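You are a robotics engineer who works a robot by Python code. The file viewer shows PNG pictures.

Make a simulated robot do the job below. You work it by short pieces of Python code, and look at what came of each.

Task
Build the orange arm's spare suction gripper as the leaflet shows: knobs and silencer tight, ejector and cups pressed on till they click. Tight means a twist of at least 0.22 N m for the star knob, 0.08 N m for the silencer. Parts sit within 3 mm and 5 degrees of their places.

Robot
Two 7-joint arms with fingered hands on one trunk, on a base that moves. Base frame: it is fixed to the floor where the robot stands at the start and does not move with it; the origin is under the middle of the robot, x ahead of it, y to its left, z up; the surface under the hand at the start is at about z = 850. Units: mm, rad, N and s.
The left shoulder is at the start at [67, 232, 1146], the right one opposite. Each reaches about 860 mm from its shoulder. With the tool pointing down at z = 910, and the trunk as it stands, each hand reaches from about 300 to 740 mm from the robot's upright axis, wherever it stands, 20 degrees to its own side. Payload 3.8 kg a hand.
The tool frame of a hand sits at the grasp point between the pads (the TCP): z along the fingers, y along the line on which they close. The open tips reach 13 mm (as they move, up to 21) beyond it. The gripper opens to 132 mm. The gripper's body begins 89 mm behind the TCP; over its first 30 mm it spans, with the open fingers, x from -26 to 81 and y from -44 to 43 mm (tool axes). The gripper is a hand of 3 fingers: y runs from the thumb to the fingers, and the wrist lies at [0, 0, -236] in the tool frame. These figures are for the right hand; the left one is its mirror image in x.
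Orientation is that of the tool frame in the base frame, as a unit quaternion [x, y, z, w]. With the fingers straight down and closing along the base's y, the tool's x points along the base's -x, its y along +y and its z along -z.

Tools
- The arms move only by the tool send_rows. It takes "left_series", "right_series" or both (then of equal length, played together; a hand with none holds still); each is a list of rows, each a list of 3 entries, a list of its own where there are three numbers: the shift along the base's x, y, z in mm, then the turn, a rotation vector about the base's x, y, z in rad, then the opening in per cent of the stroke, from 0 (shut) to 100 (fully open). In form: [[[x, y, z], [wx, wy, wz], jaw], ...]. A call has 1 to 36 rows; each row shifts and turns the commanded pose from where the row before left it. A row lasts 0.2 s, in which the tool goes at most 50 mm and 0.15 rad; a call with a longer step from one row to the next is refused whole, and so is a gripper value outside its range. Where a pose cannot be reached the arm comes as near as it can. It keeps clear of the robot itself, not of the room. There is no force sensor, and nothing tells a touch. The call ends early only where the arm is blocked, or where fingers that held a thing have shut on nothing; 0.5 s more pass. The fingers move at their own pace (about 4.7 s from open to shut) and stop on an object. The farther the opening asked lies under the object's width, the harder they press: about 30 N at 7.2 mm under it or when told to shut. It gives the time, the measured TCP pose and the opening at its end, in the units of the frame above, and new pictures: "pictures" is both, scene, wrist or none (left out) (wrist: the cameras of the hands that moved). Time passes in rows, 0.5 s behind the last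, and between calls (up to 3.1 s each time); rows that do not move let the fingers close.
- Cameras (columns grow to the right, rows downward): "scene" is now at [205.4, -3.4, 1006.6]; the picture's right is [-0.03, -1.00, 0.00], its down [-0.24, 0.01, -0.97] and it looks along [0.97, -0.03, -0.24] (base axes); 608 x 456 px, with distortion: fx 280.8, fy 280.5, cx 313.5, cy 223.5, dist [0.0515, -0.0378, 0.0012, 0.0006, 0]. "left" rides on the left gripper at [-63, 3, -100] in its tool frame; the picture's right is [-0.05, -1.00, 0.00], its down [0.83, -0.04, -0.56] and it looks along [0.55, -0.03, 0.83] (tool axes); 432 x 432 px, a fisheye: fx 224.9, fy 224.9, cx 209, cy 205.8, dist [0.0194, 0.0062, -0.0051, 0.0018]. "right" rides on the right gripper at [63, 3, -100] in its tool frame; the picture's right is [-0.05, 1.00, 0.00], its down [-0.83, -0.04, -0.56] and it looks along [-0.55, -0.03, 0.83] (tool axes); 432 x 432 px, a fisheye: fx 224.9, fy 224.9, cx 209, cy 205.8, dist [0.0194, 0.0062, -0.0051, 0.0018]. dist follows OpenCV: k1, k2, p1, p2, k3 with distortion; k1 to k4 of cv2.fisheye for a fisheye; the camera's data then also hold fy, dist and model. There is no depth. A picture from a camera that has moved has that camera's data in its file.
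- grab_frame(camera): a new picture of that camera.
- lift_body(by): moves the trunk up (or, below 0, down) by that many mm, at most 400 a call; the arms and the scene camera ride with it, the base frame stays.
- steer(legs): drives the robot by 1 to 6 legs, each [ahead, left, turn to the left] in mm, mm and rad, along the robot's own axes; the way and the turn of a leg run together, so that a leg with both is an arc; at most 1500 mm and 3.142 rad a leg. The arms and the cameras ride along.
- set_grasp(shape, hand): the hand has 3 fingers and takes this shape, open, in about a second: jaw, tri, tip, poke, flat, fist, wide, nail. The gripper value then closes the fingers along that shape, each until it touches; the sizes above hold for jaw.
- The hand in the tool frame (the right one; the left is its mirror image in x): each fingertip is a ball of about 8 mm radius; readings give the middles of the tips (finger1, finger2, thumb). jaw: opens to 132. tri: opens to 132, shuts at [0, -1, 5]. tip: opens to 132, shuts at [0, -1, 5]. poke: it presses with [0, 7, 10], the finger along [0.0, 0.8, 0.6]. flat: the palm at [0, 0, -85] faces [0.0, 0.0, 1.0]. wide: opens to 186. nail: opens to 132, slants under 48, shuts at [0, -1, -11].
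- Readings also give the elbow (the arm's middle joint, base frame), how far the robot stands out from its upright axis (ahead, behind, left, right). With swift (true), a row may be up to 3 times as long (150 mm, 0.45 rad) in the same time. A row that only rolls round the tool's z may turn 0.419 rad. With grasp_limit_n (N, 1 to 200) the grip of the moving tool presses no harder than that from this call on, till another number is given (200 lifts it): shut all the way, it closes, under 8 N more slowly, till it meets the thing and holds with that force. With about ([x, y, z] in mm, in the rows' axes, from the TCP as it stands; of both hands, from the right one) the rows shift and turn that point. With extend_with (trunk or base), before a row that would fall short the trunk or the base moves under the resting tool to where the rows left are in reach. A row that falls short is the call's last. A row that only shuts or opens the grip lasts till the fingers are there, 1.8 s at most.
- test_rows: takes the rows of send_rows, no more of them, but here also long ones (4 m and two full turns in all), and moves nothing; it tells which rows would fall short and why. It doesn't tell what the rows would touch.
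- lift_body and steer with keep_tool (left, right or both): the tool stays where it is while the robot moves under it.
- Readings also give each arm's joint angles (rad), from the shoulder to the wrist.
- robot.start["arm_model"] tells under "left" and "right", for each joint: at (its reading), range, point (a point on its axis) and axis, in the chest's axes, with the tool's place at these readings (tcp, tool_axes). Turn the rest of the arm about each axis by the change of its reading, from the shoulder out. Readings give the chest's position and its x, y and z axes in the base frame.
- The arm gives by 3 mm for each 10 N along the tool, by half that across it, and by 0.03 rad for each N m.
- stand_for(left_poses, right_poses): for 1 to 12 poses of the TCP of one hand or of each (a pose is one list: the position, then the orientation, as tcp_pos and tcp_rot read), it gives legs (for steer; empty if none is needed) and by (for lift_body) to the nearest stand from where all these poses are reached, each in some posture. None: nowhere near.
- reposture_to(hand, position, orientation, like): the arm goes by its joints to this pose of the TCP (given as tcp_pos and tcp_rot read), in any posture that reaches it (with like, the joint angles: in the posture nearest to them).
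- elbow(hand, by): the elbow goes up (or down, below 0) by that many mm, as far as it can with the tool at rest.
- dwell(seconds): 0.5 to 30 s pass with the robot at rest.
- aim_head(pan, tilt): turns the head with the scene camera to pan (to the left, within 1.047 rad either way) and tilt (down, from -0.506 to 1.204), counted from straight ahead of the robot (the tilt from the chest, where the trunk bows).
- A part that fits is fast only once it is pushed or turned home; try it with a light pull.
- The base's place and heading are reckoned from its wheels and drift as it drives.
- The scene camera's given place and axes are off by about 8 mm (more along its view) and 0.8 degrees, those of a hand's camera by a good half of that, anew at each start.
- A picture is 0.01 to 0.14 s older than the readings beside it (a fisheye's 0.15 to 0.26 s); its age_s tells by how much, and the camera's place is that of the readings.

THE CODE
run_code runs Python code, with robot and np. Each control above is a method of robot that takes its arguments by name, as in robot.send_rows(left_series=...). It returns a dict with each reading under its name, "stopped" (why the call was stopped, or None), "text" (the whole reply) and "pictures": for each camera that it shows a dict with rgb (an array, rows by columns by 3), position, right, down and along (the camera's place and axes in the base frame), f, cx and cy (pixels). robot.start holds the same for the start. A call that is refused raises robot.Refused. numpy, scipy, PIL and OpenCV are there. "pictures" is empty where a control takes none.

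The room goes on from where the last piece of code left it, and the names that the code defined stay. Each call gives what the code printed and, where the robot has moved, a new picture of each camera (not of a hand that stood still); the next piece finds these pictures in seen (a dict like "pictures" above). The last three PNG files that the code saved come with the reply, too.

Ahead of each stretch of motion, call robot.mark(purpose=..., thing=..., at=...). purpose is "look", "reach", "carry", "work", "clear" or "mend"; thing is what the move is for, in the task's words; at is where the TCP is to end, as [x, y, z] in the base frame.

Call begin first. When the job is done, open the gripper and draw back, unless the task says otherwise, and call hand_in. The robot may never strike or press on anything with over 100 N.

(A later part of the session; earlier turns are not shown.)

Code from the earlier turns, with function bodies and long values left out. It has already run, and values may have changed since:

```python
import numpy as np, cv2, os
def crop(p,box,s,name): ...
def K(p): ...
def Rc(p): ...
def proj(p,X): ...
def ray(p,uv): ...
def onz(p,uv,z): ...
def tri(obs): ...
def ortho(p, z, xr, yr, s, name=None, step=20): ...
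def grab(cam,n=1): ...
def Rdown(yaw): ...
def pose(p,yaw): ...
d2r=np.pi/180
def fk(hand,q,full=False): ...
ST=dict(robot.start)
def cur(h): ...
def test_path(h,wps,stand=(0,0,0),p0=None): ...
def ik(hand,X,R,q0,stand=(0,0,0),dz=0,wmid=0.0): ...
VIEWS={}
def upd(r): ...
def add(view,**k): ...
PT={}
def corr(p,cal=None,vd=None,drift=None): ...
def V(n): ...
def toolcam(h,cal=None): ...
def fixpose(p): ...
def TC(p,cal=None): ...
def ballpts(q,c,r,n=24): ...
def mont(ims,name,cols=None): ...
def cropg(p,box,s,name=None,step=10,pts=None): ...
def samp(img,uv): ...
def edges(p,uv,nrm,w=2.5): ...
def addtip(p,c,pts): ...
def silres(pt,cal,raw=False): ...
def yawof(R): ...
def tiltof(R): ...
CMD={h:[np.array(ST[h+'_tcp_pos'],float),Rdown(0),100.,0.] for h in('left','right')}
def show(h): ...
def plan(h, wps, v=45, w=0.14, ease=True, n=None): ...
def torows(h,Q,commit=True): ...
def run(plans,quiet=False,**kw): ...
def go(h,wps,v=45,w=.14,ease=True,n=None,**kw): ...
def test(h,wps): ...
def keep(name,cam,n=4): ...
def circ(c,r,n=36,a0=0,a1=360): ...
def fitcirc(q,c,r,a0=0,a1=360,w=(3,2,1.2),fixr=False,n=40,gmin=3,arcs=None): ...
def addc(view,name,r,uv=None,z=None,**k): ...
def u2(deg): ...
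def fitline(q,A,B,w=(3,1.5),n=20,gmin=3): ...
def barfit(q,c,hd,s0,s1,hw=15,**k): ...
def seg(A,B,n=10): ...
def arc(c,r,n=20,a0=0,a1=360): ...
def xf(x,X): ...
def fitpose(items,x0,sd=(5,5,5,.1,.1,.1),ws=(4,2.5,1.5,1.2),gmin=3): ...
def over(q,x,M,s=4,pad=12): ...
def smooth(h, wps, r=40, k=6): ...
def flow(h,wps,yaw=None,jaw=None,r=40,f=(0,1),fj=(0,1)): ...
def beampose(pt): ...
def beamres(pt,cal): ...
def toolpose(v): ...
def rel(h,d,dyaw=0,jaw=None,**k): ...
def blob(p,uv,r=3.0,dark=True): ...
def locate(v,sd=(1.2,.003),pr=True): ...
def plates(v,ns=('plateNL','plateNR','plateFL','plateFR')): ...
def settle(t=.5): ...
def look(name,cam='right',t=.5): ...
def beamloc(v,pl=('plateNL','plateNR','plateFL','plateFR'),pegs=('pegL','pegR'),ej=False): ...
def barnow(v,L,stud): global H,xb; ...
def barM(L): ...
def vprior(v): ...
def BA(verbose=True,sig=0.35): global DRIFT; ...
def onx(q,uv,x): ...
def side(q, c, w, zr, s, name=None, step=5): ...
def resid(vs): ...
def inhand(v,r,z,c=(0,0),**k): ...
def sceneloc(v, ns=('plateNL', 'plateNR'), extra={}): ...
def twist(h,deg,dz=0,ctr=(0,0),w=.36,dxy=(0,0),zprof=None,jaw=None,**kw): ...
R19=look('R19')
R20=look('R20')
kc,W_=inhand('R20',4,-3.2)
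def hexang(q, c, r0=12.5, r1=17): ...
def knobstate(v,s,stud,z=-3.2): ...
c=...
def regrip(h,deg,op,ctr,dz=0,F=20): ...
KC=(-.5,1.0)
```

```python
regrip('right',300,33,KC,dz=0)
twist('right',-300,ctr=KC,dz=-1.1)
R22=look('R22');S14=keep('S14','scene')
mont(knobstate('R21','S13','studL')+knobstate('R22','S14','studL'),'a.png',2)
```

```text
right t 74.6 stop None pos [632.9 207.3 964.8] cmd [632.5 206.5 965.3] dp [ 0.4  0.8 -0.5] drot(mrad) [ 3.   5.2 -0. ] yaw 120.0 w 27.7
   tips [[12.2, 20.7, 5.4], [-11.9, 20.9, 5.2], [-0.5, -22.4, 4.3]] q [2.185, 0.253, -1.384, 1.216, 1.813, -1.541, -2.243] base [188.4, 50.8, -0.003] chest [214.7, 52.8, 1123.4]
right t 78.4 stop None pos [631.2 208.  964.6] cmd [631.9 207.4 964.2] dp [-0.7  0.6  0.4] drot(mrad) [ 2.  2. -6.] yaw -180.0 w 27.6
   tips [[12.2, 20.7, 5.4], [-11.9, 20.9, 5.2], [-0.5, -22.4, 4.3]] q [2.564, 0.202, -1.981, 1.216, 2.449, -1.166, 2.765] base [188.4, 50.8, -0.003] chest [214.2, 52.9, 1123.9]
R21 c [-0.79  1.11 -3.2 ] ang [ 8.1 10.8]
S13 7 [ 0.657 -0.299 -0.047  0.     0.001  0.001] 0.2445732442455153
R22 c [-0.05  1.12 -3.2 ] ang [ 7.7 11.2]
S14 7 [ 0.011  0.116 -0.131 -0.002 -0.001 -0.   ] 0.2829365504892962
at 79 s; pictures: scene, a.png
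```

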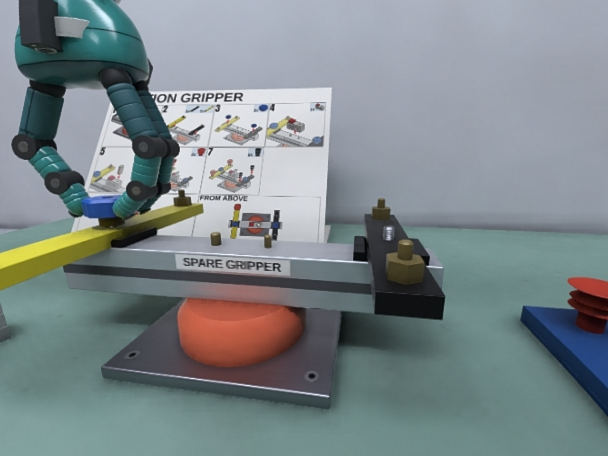

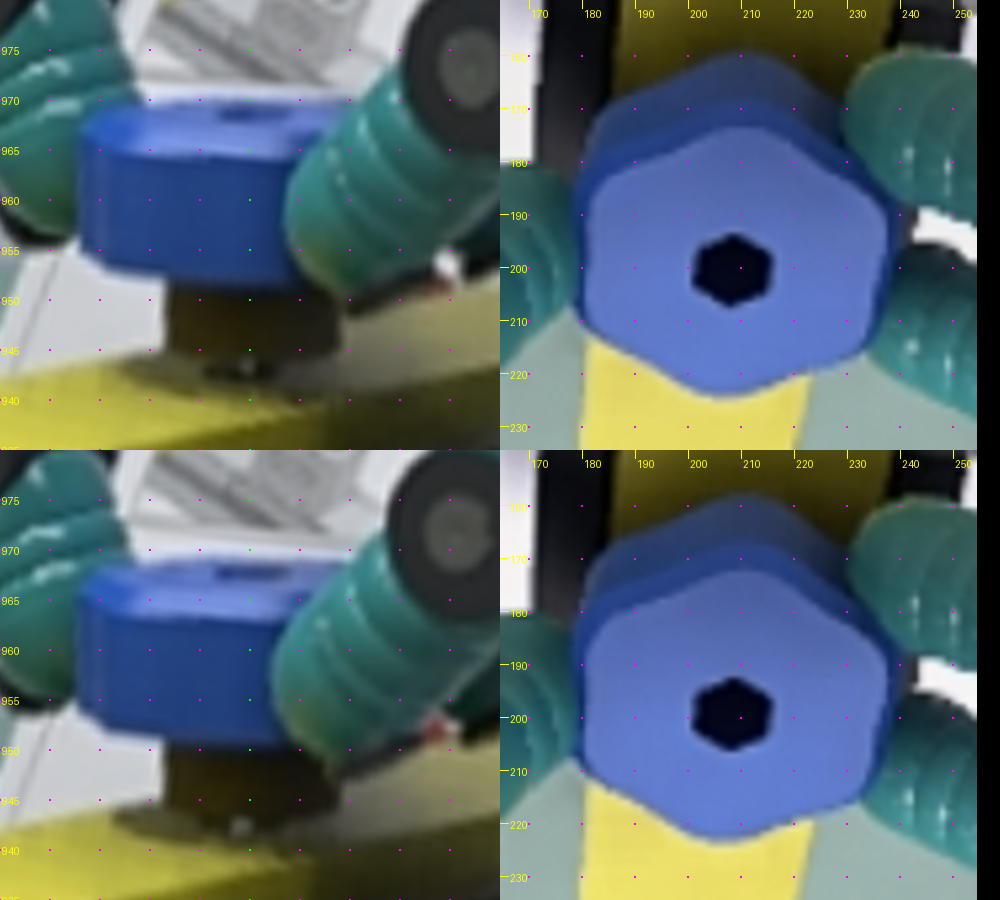

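```python
def quick(h='right'):
    p=grab(h,2);p['cam']=h;return p
def kang(z=-2.5):
    p=quick();q=TC(p);c,_,_,_=fitcirc(q,[-.5,1,z],4);return hexang(q,c),c,p
regrip('right',300,33,KC,dz=0)
a0,c,p=kang();print(a0,c);ims=[cropg(p,(165,150,255,235),4)]
for i,d in enumerate([90,45,45,45,45]):
    twist('right',-d,ctr=KC,dz=-1.25*d/360,quiet=True)
    a,c,p=kang();lag=(a-a0+30)%60-30;print(round(CMD['right'][3]/d2r),a,lag,c.round(2),ST['right_width'],ST['right_fingertips'],(1000*(cur('right')[1]*CMD['right'][1].inv()).as_rotvec()).round(0));ims.append(cropg(p,(165,150,255,235),4))
    if abs(lag[0])>3: break
mont(ims,'b.png',3)
R23=look('R23');S15=keep('S15','scene');show('right')
mont(knobstate('R22','S14','studL')+knobstate('R23','S15','studL'),'a.png',2)
```

```text
right t 84.9 stop None pos [633.3 206.7 964.4] cmd [632.5 206.5 964.2] dp [0.8 0.2 0.2] drot(mrad) [ 1.7 -1.  -0. ] yaw 120.0 w 28.6
   tips [[11.8, 21.4, 4.8], [-12.2, 21.3, 4.8], [0.0, -22.0, 3.9]] q [2.189, 0.253, -1.389, 1.222, 1.813, -1.536, -2.243] base [188.4, 50.9, -0.003] chest [214.7, 52.5, 1121.6]
[ 9.3 11.4] [-1.045  0.662 -2.5  ]
30 [ 8.2 11.7] [-1.1  0.3] [-1.29  0.98 -2.5 ] 28.2 [[11.8, 21.4, 4.8], [-10.8, 20.9, 4.8], [0.0, -22.0, 3.9]] [-1. -2. -8.]
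-15 [10.2  7.6] [ 0.9 -3.8] [-1.05  1.08 -2.5 ] 28.1 [[11.8, 21.4, 4.8], [-12.0, 22.4, 5.6], [0.0, -22.0, 3.9]] [-2.  0.  1.]
-60 [9.9 7.2] [ 0.6 -4.2] [-1.05  1.09 -2.5 ] 28.1 [[11.8, 21.4, 4.8], [-12.0, 22.4, 5.6], [0.0, -22.0, 3.9]] [ 3.  1. -0.]
-105 [9.6 9.6] [ 0.3 -1.8] [-0.87  1.04 -2.5 ] 27.8 [[11.8, 21.4, 4.8], [-12.0, 22.4, 5.6], [0.0, -22.0, 3.9]] [ 1. -4. -4.]
-150 [ 7.8 12. ] [-1.5  0.6] [-0.58  0.8  -2.5 ] 26.7 [[11.8, 21.4, 4.8], [-12.5, 21.3, 5.3], [0.0, -22.0, 3.9]] [1. 2. 0.]
right t 91.8 stop None pos [630.5 207.1 963. ] cmd [631.4 207.5 963.3] dp [-0.9 -0.4 -0.3] drot(mrad) [1.4 2.4 0.3] yaw -150.0 w 26.7
   tips [[11.8, 21.4, 4.8], [-12.5, 21.3, 5.3], [0.0, -22.0, 3.9]] q [2.513, 0.223, -1.899, 1.22, 2.347, -1.206, 2.286] base [188.4, 50.8, -0.003] chest [214.6, 52.4, 1123.2]
R22 c [-0.05  1.12 -3.2 ] ang [ 7.7 11.2]
S14 7 [ 0.011  0.116 -0.131 -0.002 -0.001 -0.   ] 0.2829365504892962
R23 c [-0.42  0.92 -3.2 ] ang [ 9.1 12. ]
S15 7 [-0.036  0.088  0.016 -0.002 -0.001  0.   ] 0.16405304172002388
at 92 s; pictures: scene, right, b.png, a.png
```

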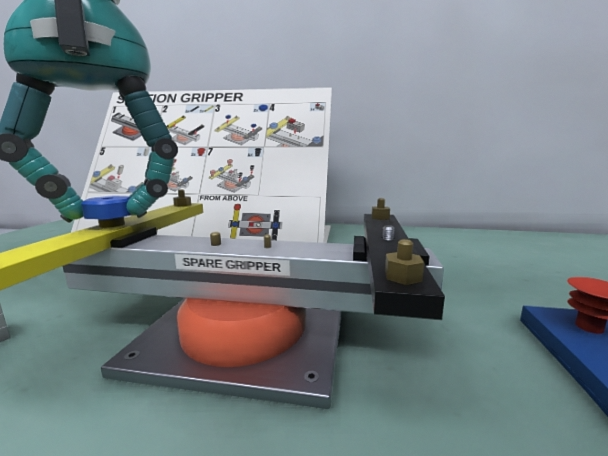

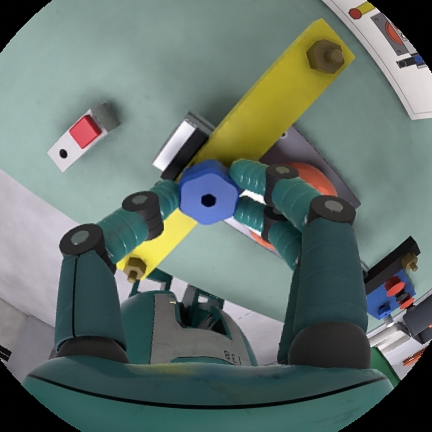

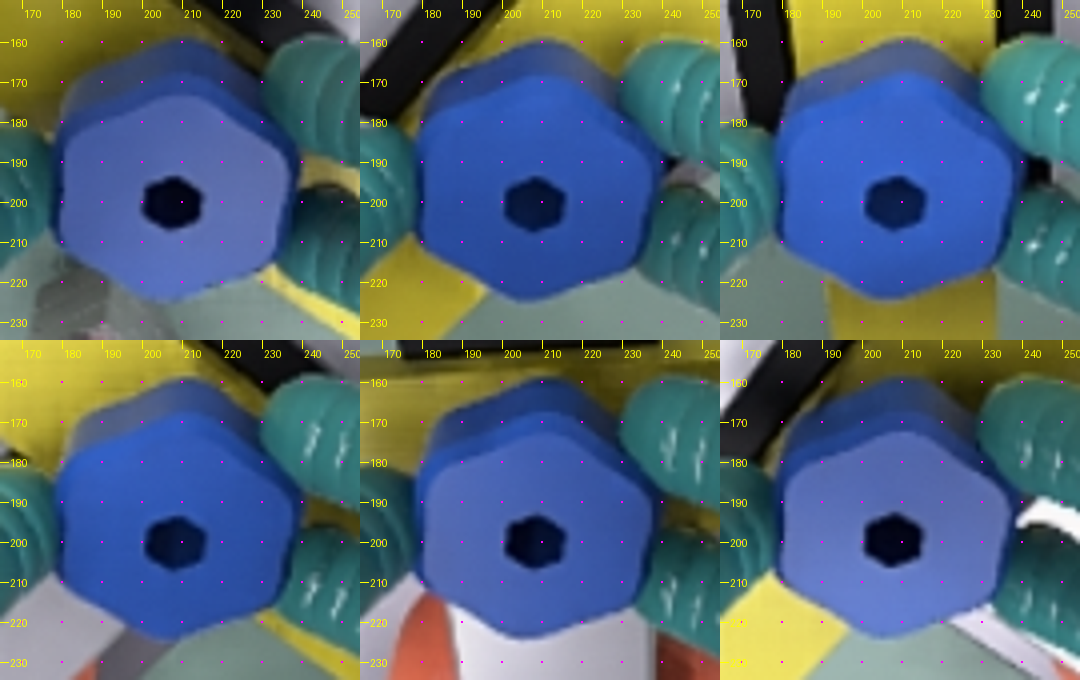

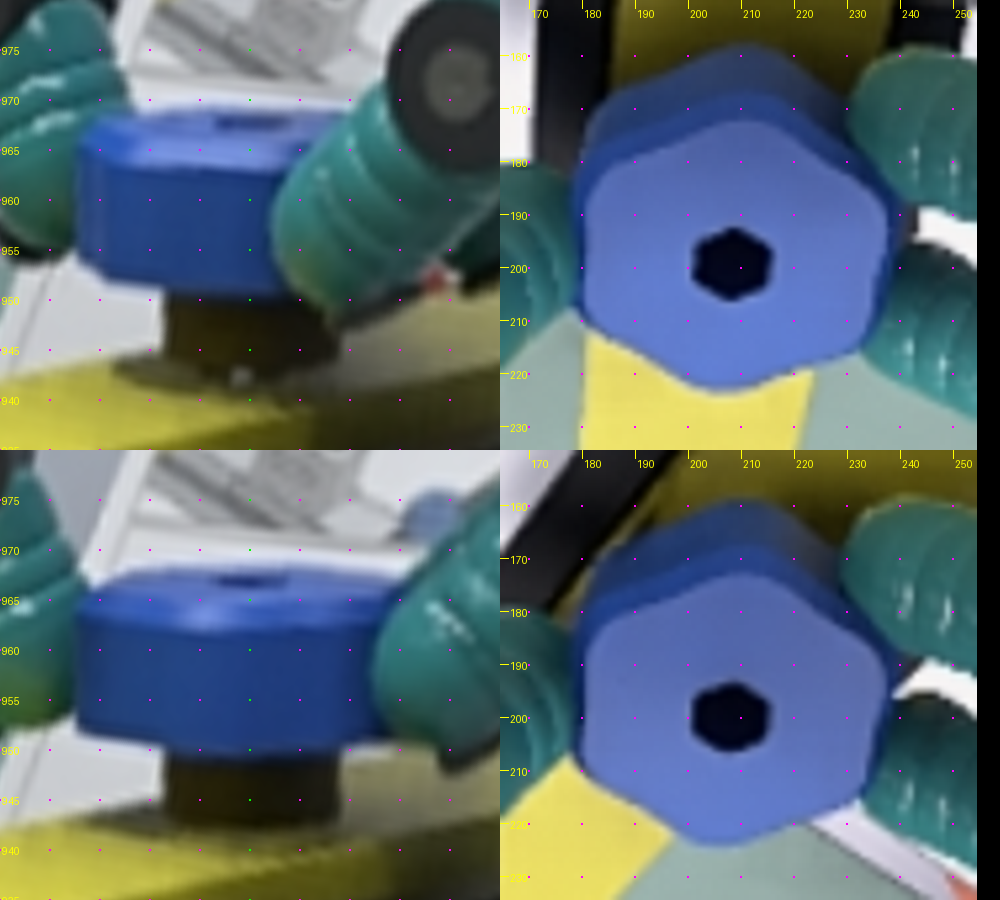

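```python
twist('right',-38,ctr=KC,dz=-.1,w=.2)
R24=look('R24');S16=keep('S16','scene');show('right')
mont(knobstate('R23','S15','studL')+knobstate('R24','S16','studL'),'a.png',2)
```

```text
right t 93.2 stop None pos [632.3 207.2 963.3] cmd [632.1 207.3 963.2] dp [ 0.2 -0.1  0.1] drot(mrad) [ 6.3  3.6 -0.4] yaw -188.0 w 26.7
   tips [[11.8, 21.4, 4.8], [-12.5, 21.3, 5.3], [0.0, -22.0, 3.9]] q [2.59, 0.199, -2.012, 1.222, 2.491, -1.148, 2.878] base [188.4, 50.8, -0.003] chest [214.3, 52.7, 1122.2]
right t 93.7 stop None pos [632.4 207.2 963.3] cmd [632.1 207.3 963.2] dp [ 0.3 -0.1  0.1] drot(mrad) [ 4.3  3.7 -0.4] yaw -188.0 w 26.7
   tips [[11.8, 21.4, 4.8], [-12.5, 21.3, 5.3], [0.0, -22.0, 3.9]] q [2.59, 0.199, -2.012, 1.222, 2.491, -1.148, 2.878] base [188.4, 50.8, -0.003] chest [214.3, 52.8, 1122.2]
R23 c [-0.42  0.92 -3.2 ] ang [ 9.1 12. ]
S15 7 [-0.036  0.088  0.016 -0.002 -0.001  0.   ] 0.16405304172002388
R24 c [-0.48  0.69 -3.2 ] ang [9.8 9.6]
S16 7 [ 0.462  0.162 -0.205 -0.001 -0.     0.   ] 0.3505547428388809
at 94 s; pictures: scene, right, a.png
```

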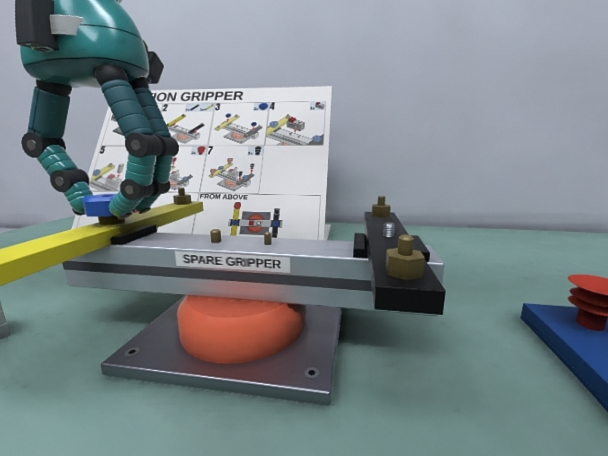

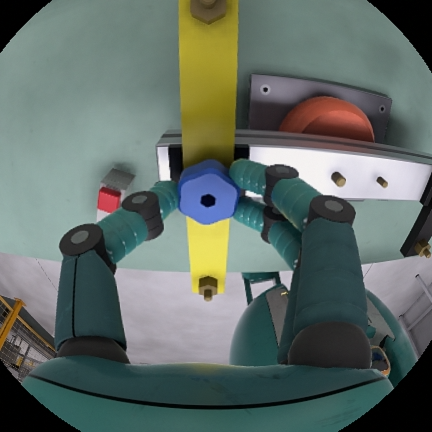

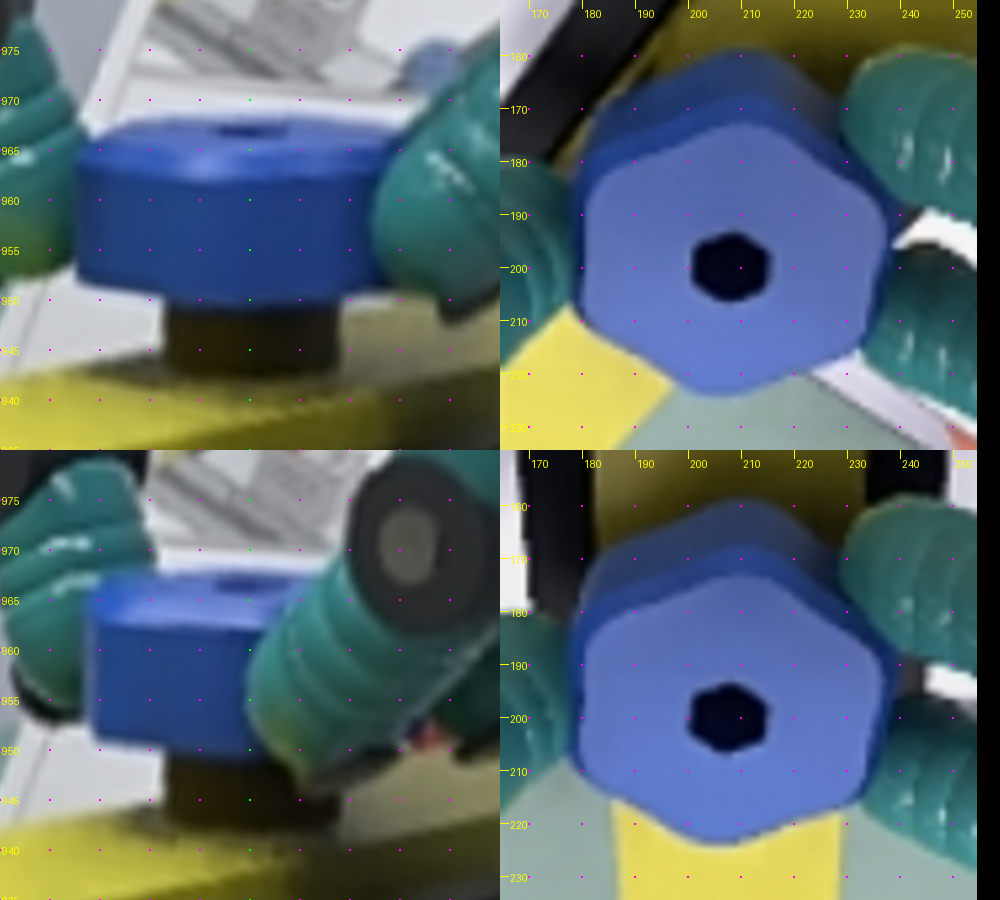

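```python
regrip('right',234,33,KC,dz=0)
a0,c,p=kang();print(a0,c);ims=[cropg(p,(165,150,255,235),4)]
for i,d in enumerate([40,40,40,40,40]):
    twist('right',-d,ctr=KC,dz=-1.25*d/360,quiet=True)
    a,c,p=kang();lag=(a-a0+45)%60-45;print(round(CMD['right'][3]/d2r),a,lag,c.round(2),ST['right_width'],ST['right_fingertips'],(1000*(cur('right')[1]*CMD['right'][1].inv()).as_rotvec()).round(0));ims.append(cropg(p,(165,150,255,235),4))
    if abs(lag[0])>3: break
mont(ims,'b.png',3)
R25=look('R25');S17=keep('S17','scene');show('right')
mont(knobstate('R24','S16','studL')+knobstate('R25','S17','studL'),'a.png',2)
```

```text
right t 99.4 stop None pos [632.2 204.2 963.7] cmd [631.8 205.3 963.2] dp [ 0.4 -1.1  0.5] drot(mrad) [3.7 1.6 0.9] yaw 46.0 w 29.7
   tips [[12.7, 20.7, 4.9], [-12.0, 21.8, 4.6], [0.2, -23.0, 3.1]] q [2.241, 0.271, -1.477, 1.237, 1.897, -1.47, -0.963] base [188.4, 50.8, -0.003] chest [214.1, 52.0, 1123.5]
[4.7 5.2] [-1.156  0.695 -2.5  ]
6 [3.8 5.8] [-0.9  0.6] [-1.24  0.68 -2.5 ] 29.1 [[12.7, 20.7, 4.9], [-12.0, 21.8, 4.6], [0.3, -23.0, 3.1]] [ 4. -2.  3.]
-34 [3.4 3.1] [-1.3 -2.1] [-1.42  0.75 -2.5 ] 29.3 [[12.2, 20.7, 5.3], [-11.8, 21.2, 5.2], [0.3, -23.0, 3.1]] [ 3. -5.  5.]
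-74 [4.2 6. ] [-0.5  0.8] [-1.13  0.62 -2.5 ] 29.1 [[12.2, 20.7, 5.3], [-11.8, 21.2, 5.2], [0.3, -23.0, 3.1]] [ 0. -3. -5.]
-114 [4.4 3.3] [-0.3 -1.9] [-1.11  0.55 -2.5 ] 29.1 [[12.2, 20.7, 5.3], [-11.8, 21.2, 5.2], [0.3, -23.0, 3.1]] [ 1. -2. -4.]
-154 [5.5 7.8] [0.8 2.6] [-0.97  0.57 -2.5 ] 29.1 [[12.2, 20.7, 5.3], [-11.8, 21.2, 5.2], [0.3, -23.0, 3.1]] [-4. -1. -4.]
right t 105.8 stop None pos [631.7 207.1 964. ] cmd [631.4 207.5 962.5] dp [ 0.3 -0.4  1.5] drot(mrad) [ 0.4 -1.9 -2.1] yaw -154.0 w 29.1
   tips [[12.2, 20.7, 5.3], [-11.8, 21.2, 5.2], [0.3, -23.0, 3.1]] q [2.52, 0.222, -1.904, 1.22, 2.349, -1.206, 2.36] base [188.4, 50.8, -0.003] chest [215.8, 51.8, 1121.9]
R24 c [-0.48  0.69 -3.2 ] ang [9.8 9.6]
S16 7 [ 0.462  0.162 -0.205 -0.001 -0.     0.   ] 0.3505547428388809
R25 c [-0.53  0.61 -3.2 ] ang [6.1 6.5]
S17 7 [ 0.68  -0.319  0.082  0.     0.002  0.002] 0.6565874653428523
at 106 s; pictures: scene, right, b.png, a.png
```

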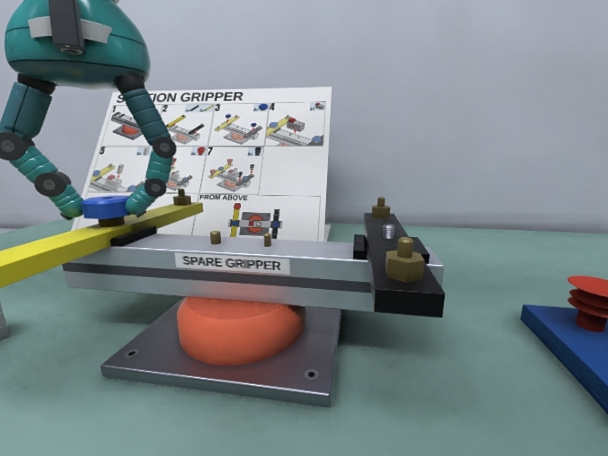

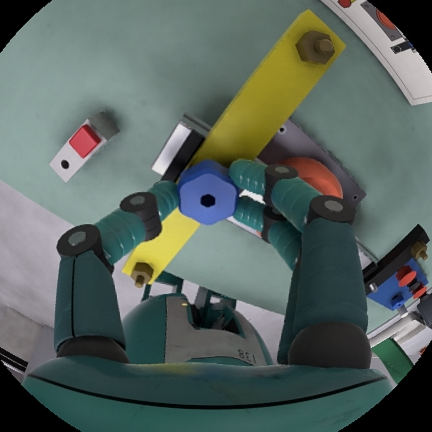

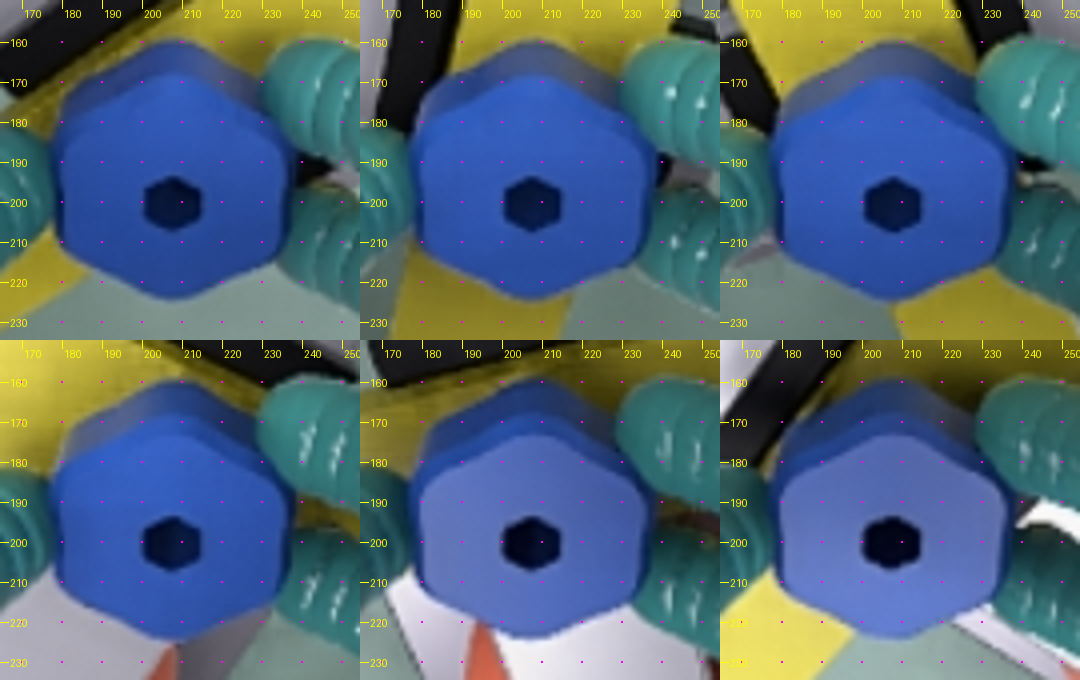

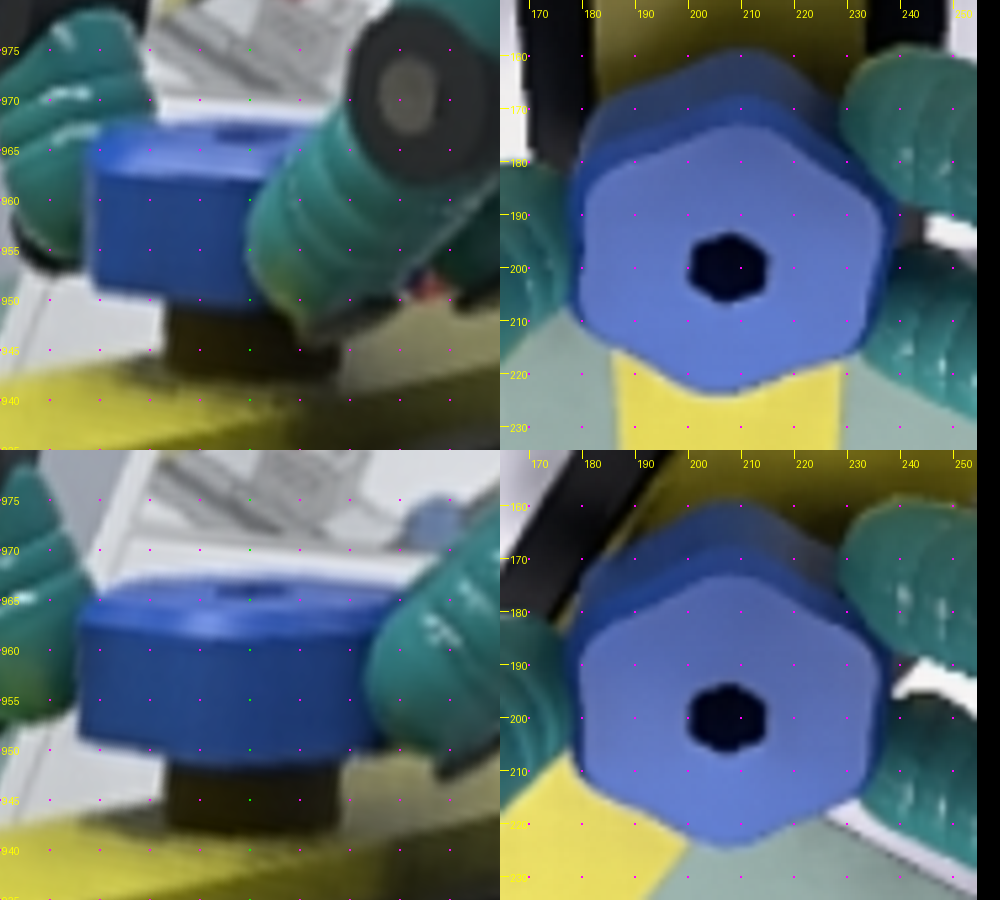

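```python
twist('right',-36,ctr=KC,dz=0,w=.2)
R26=look('R26');S18=keep('S18','scene');show('right')
mont(knobstate('R25','S17','studL')+knobstate('R26','S18','studL'),'a.png',2)
```

```text
right t 107.1 stop None pos [632.7 206.8 961.9] cmd [632.1 207.3 962.5] dp [ 0.6 -0.5 -0.6] drot(mrad) [-2.3 -3.8 -5.7] yaw -190.0 w 29.1
   tips [[12.2, 20.7, 5.3], [-11.8, 21.2, 5.2], [0.3, -23.0, 3.1]] q [2.571, 0.197, -1.995, 1.218, 2.459, -1.157, 2.934] base [188.4, 50.8, -0.003] chest [215.1, 52.2, 1124.3]
right t 107.6 stop None pos [632.7 206.8 961.9] cmd [632.1 207.3 962.5] dp [ 0.6 -0.5 -0.6] drot(mrad) [-2.3 -3.8 -5.7] yaw -190.0 w 29.1
   tips [[12.2, 20.7, 5.3], [-11.8, 21.2, 5.2], [0.3, -23.0, 3.1]] q [2.571, 0.197, -1.995, 1.218, 2.459, -1.157, 2.934] base [188.4, 50.8, -0.003] chest [215.0, 52.1, 1124.3]
R25 c [-0.53  0.61 -3.2 ] ang [6.1 6.5]
S17 7 [ 0.68  -0.319  0.082  0.     0.002  0.002] 0.6565874653428523
R26 c [-0.49  0.52 -3.2 ] ang [3.4 4.1]
S18 7 [ 0.494  0.264 -0.11  -0.001  0.    -0.   ] 0.725504799226087
at 108 s; pictures: scene, right, a.png
```

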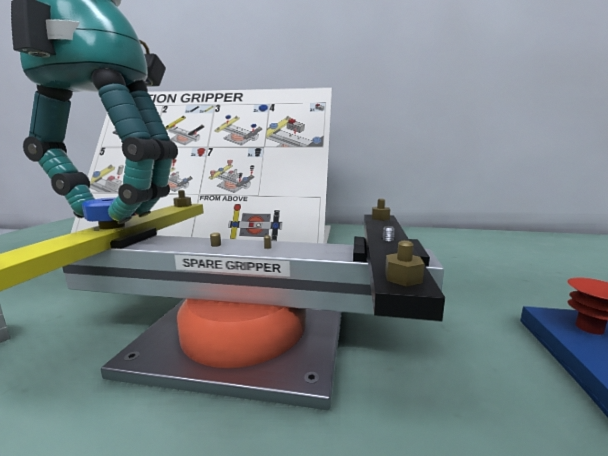

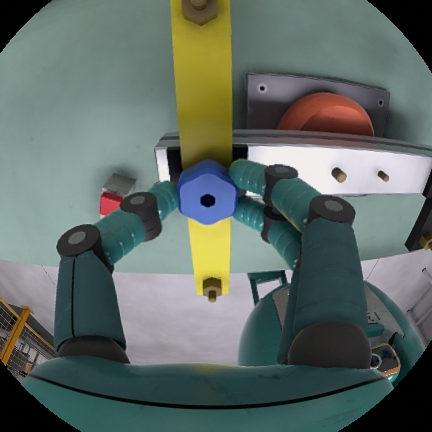

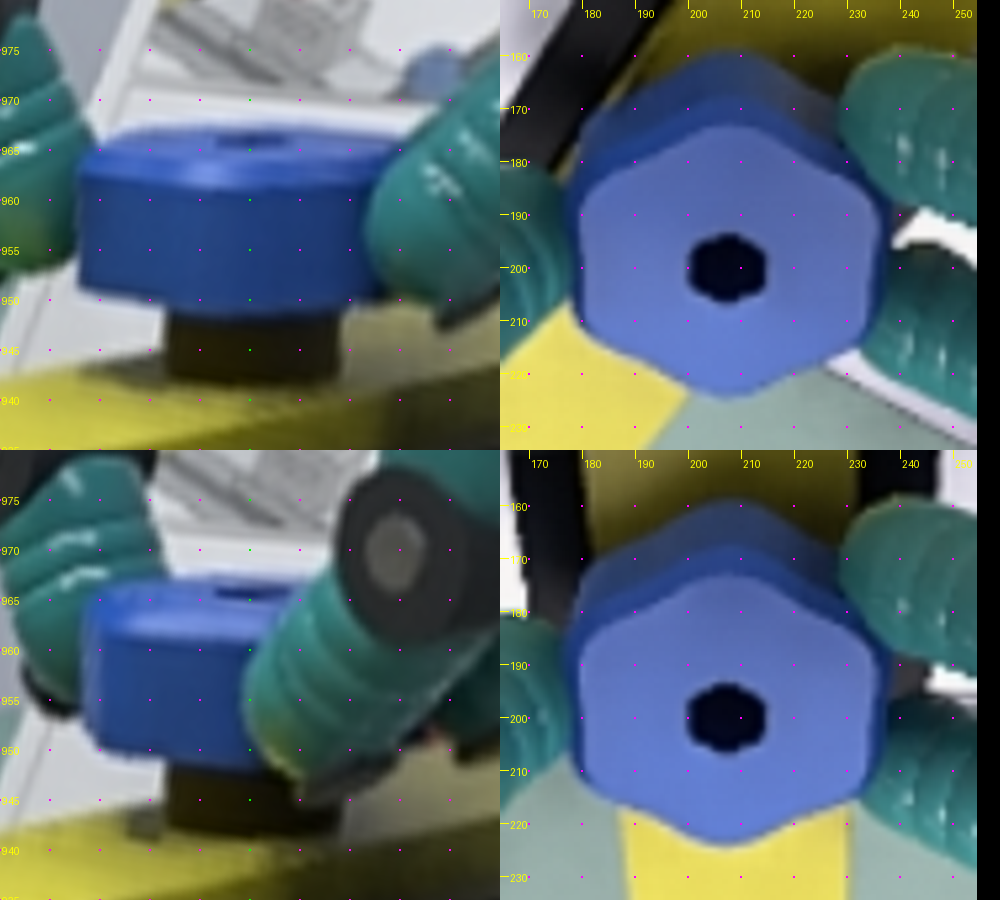

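```python
regrip('right',300,33,KC,dz=0.3)
a0,c,p=kang();print(a0,c);ims=[cropg(p,(165,150,255,235),4)]
for i,d in enumerate([40,40,40,40,40]):
    twist('right',-d,ctr=KC,dz=-1.25*d/360,quiet=True)
    a,c,p=kang();lag=(a-a0+45)%60-45;print(round(CMD['right'][3]/d2r),a,lag,c.round(2),ST['right_width'],ST['right_fingertips'],(1000*(cur('right')[1]*CMD['right'][1].inv()).as_rotvec()).round(0));ims.append(cropg(p,(165,150,255,235),4))
    if abs(lag[0])>3: break
mont(ims,'b.png',3)
R27=look('R27');S19=keep('S19','scene');show('right')
mont(knobstate('R26','S18','studL')+knobstate('R27','S19','studL'),'a.png',2)
```

```text
right t 113.7 stop None pos [632.7 205.6 961.6] cmd [632.5 206.3 962.8] dp [ 0.2 -0.7 -1.2] drot(mrad) [2.3 3.3 3.6] yaw 110.0 w 28.6
   tips [[11.0, 19.9, 5.3], [-12.9, 20.5, 4.6], [-0.1, -23.5, 3.2]] q [2.178, 0.255, -1.382, 1.225, 1.806, -1.541, -2.068] base [188.4, 50.8, -0.003] chest [214.7, 52.1, 1122.8]
[3.4 4.4] [-1.359  0.186 -2.5  ]
70 [-5.3 -3.2] [-8.7 -7.6] [-2.39  0.07 -2.5 ] 28.4 [[12.2, 19.0, 5.3], [-11.8, 21.9, 5.1], [-0.1, -23.5, 3.2]] [-1.  2.  4.]
right t 115.5 stop None pos [630.7 203.9 963.4] cmd [632.2 205.6 962.6] dp [-1.5 -1.7  0.8] drot(mrad) [-1.1  1.6  3.7] yaw 70.0 w 28.4
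   tips [[12.2, 19.0, 5.3], [-11.8, 21.9, 5.1], [-0.1, -23.5, 3.2]] q [2.211, 0.262, -1.429, 1.23, 1.85, -1.511, -1.377] base [188.4, 50.8, -0.003] chest [214.5, 51.7, 1122.5]
R26 c [-0.49  0.52 -3.2 ] ang [3.4 4.1]
S18 7 [ 0.494  0.264 -0.11  -0.001  0.    -0.   ] 0.725504799226087
R27 c [-1.98  0.23 -3.2 ] ang [-5.3 -4.2]
S19 7 [ 0.364 -0.087  0.075 -0.001  0.001  0.001] 0.1989358518977724
at 115 s; pictures: scene, right, b.png, a.png
```

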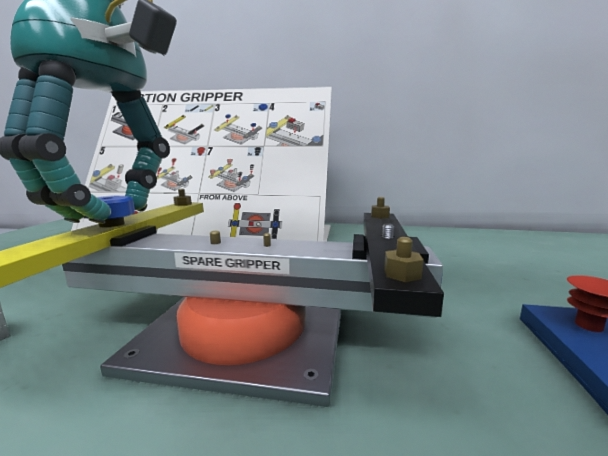

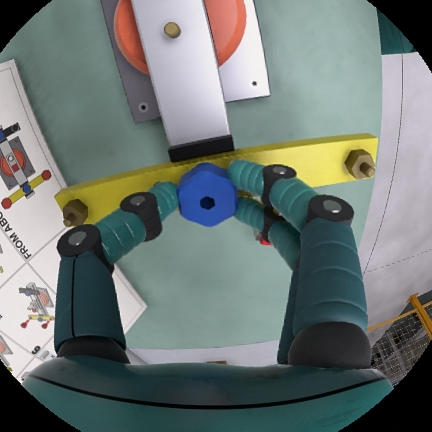

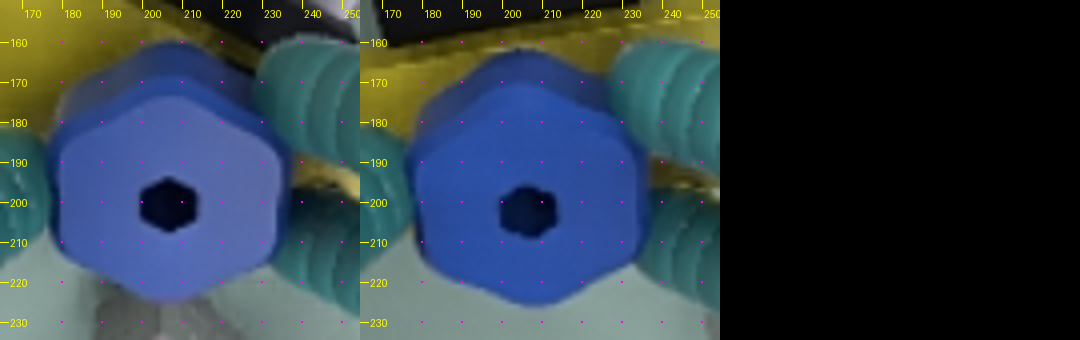

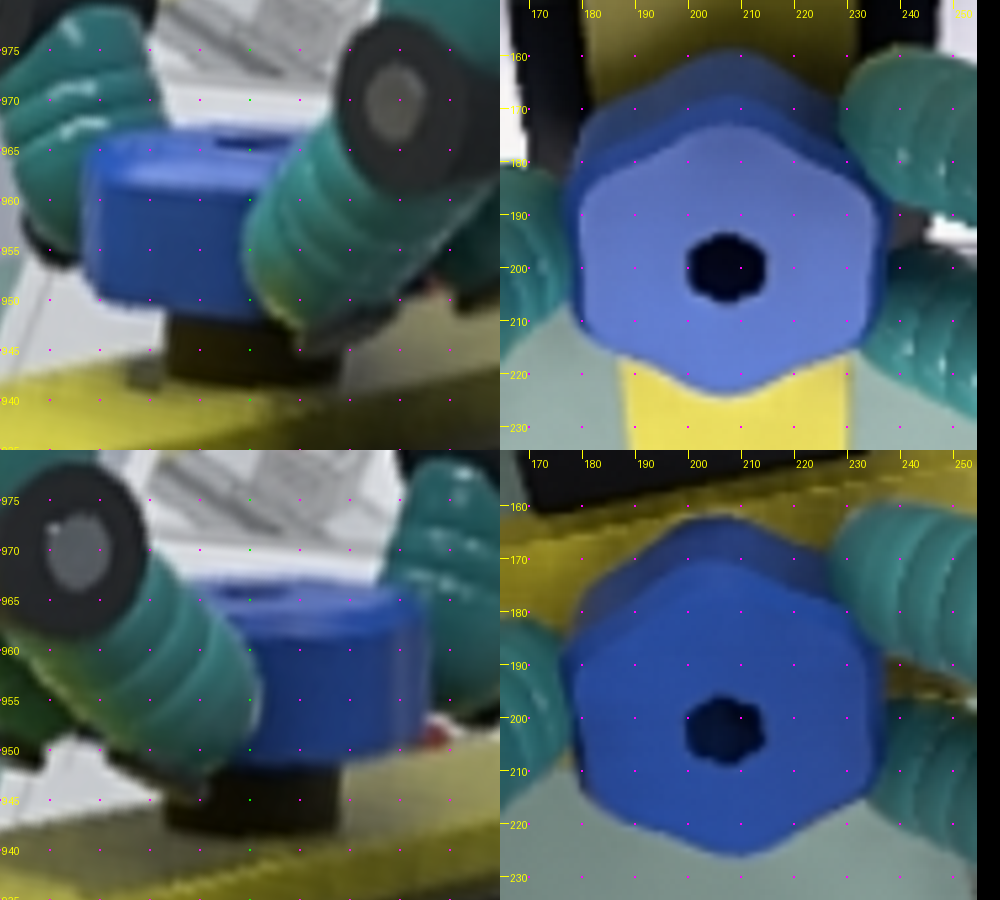

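```python
twist('right',-18,ctr=KC,dz=0,w=.12)
R28=look('R28');S20=keep('S20','scene');show('right')
mont(knobstate('R27','S19','studL')+knobstate('R28','S20','studL'),'a.png',2)
for v in('R27','R28'):
    beamloc(v,pl=('plateFL','plateNL'),pegs=('pegL',));resid([v])
```

```text
right t 116.7 stop None pos [631.3 204.3 962.6] cmd [631.9 205.4 962.6] dp [-0.6 -1.1 -0. ] drot(mrad) [-1.8  3.6 17. ] yaw 52.0 w 28.3
   tips [[12.2, 19.0, 5.3], [-11.8, 21.9, 5.1], [-0.1, -23.5, 3.2]] q [2.229, 0.265, -1.459, 1.236, 1.88, -1.487, -1.077] base [188.4, 50.8, -0.003] chest [214.2, 51.6, 1122.9]
right t 117.2 stop None pos [631.3 204.3 962.6] cmd [631.9 205.4 962.6] dp [-0.6 -1.1 -0. ] drot(mrad) [-1.8  3.6 14.4] yaw 52.0 w 28.3
   tips [[12.2, 19.0, 5.3], [-11.8, 21.9, 5.1], [-0.1, -23.5, 3.2]] q [2.229, 0.265, -1.459, 1.236, 1.88, -1.487, -1.077] base [188.4, 50.8, -0.003] chest [214.3, 51.7, 1122.8]
R27 c [-1.98  0.23 -3.2 ] ang [-5.3 -4.2]
S19 7 [ 0.364 -0.087  0.075 -0.001  0.001  0.001] 0.1989358518977724
R28 c [-2.41  0.28 -3.2 ] ang [-14.9 -17.4]
S20 7 [ 0.233  0.325 -0.149 -0.002 -0.001 -0.001] 0.36030489724174686
R27 vd [ 0.05 -0.46 -0.23] [-0.2 -0.  -0.2] {'plateFL': 0.1, 'plateNL': 0.0}
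R27 pegL [613.9 114.2 940.3] r 4 res 0.06 36 [170.9  28.5]
R27 vd [ 0.2  -0.48 -0.18] [-0.1  0.9  0.2] {'plateFL': 0.1, 'plateNL': 0.0, 'pegL': 0.1}
R27 [-1.294 -2.164  0.588] [-1.275  2.563  3.87 ]
R28 vd [-1.09 -0.79  0.11] [-0.5  0.6 -0.3] {'plateFL': 0.0, 'plateNL': 0.1}
R28 pegL [614.1 114.4 940.3] r 4 res 0.05 38 [123.9  51.7]
R28 vd [-1.13 -0.89  0.29] [-0.1  0.5 -0.4] {'plateFL': 0.0, 'plateNL': 0.0, 'pegL': 0.1}
R28 [-1.736 -1.969  0.257] [-1.806  4.111 13.987]
at 117 s; pictures: scene, right, a.png
```

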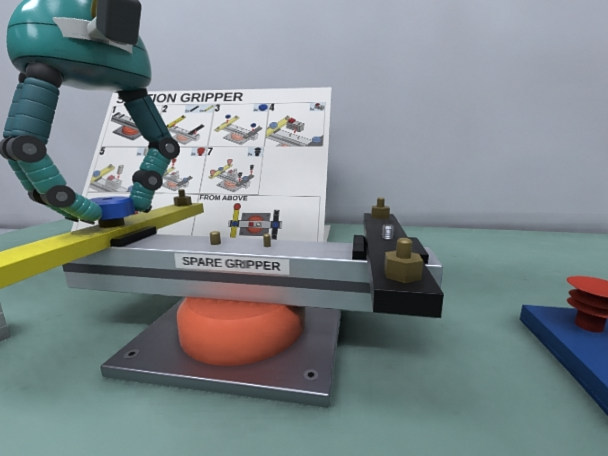

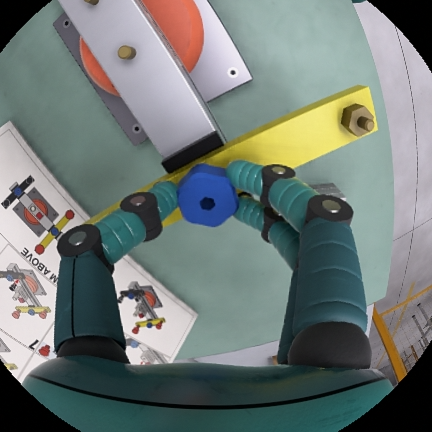

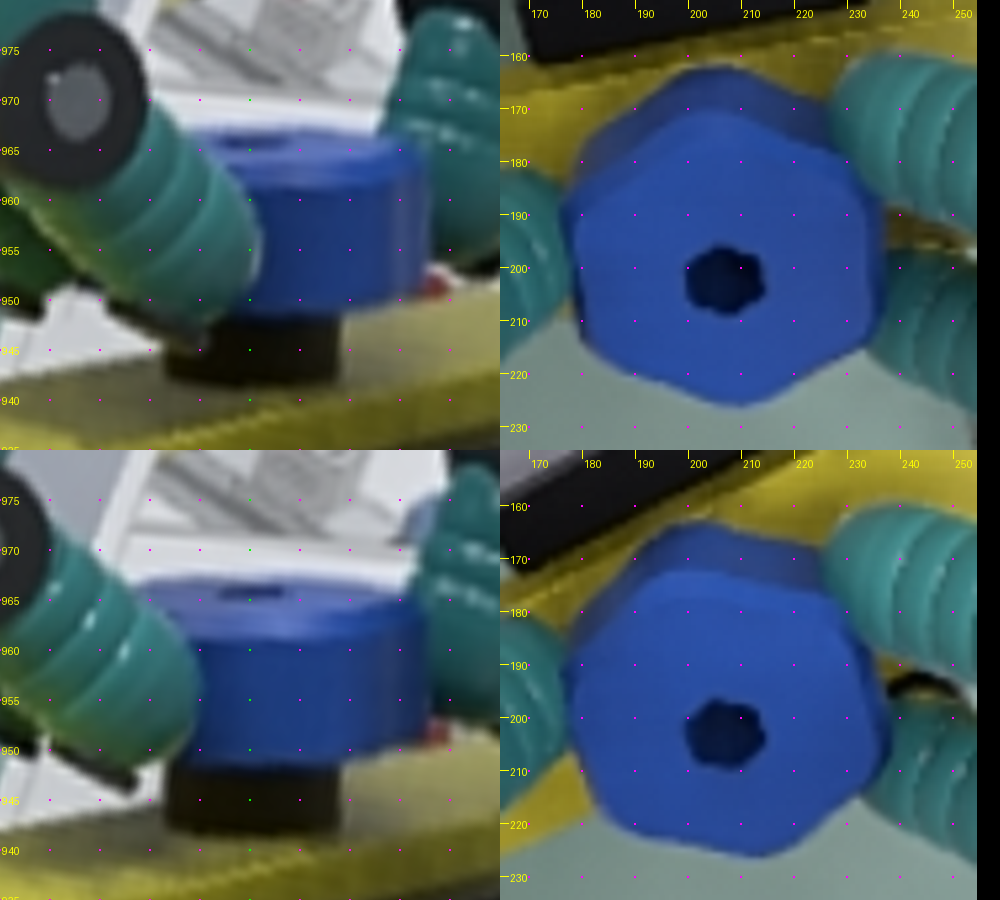

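```python
twist('right',-10,ctr=KC,dz=0,w=.1,grasp_limit_n=26)
R29=look('R29');S21=keep('S21','scene');show('right')
mont(knobstate('R28','S20','studL')+knobstate('R29','S21','studL'),'a.png',2)
for v in('R29',):
    beamloc(v,pl=('plateFL','plateNL'),pegs=('pegL',));resid([v])
```

```text
right t 118.2 stop None pos [630.  203.  962.8] cmd [631.7 205.3 962.6] dp [-1.7 -2.3  0.2] drot(mrad) [-4.   4.9 16.1] yaw 42.0 w 27.9
   tips [[11.9, 17.8, 5.3], [-11.8, 21.9, 5.1], [0.1, -22.5, 3.3]] q [2.232, 0.267, -1.464, 1.239, 1.885, -1.484, -0.902] base [188.4, 50.8, -0.003] chest [214.2, 51.7, 1122.8]
right t 118.7 stop None pos [630.  203.  962.8] cmd [631.7 205.3 962.6] dp [-1.7 -2.3  0.2] drot(mrad) [-4.   4.9 16.1] yaw 42.0 w 27.9
   tips [[11.9, 17.8, 5.3], [-11.8, 21.9, 5.1], [0.1, -22.5, 3.3]] q [2.232, 0.267, -1.464, 1.239, 1.885, -1.484, -0.902] base [188.4, 50.8, -0.003] chest [214.1, 51.7, 1122.8]
R28 c [-2.41  0.28 -3.2 ] ang [-14.9 -17.4]
S20 7 [ 0.233  0.325 -0.149 -0.002 -0.001 -0.001] 0.36030489724174686
R29 c [-2.88  0.35 -3.2 ] ang [-17.8 -21.9]
S21 7 [ 0.265  0.352 -0.17  -0.002 -0.001 -0.001] 0.4852075745742468
R29 vd [-0.54  0.58 -1.09] [ 0.7  0.6 -0.2] {'plateFL': 0.2, 'plateNL': 0.1}
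R29 pegL [613.8 114.9 940.3] r 4 res 0.05 37 [103.6  71.5]
R29 vd [-0.52  0.29 -0.23] [ 2.   1.5 -0. ] {'plateFL': 0.5, 'plateNL': 0.3, 'pegL': 0.2}
R29 [-2.238 -2.027 -0.056] [-1.983  6.399 16.07 ]
at 119 s; pictures: scene, right, a.png
```

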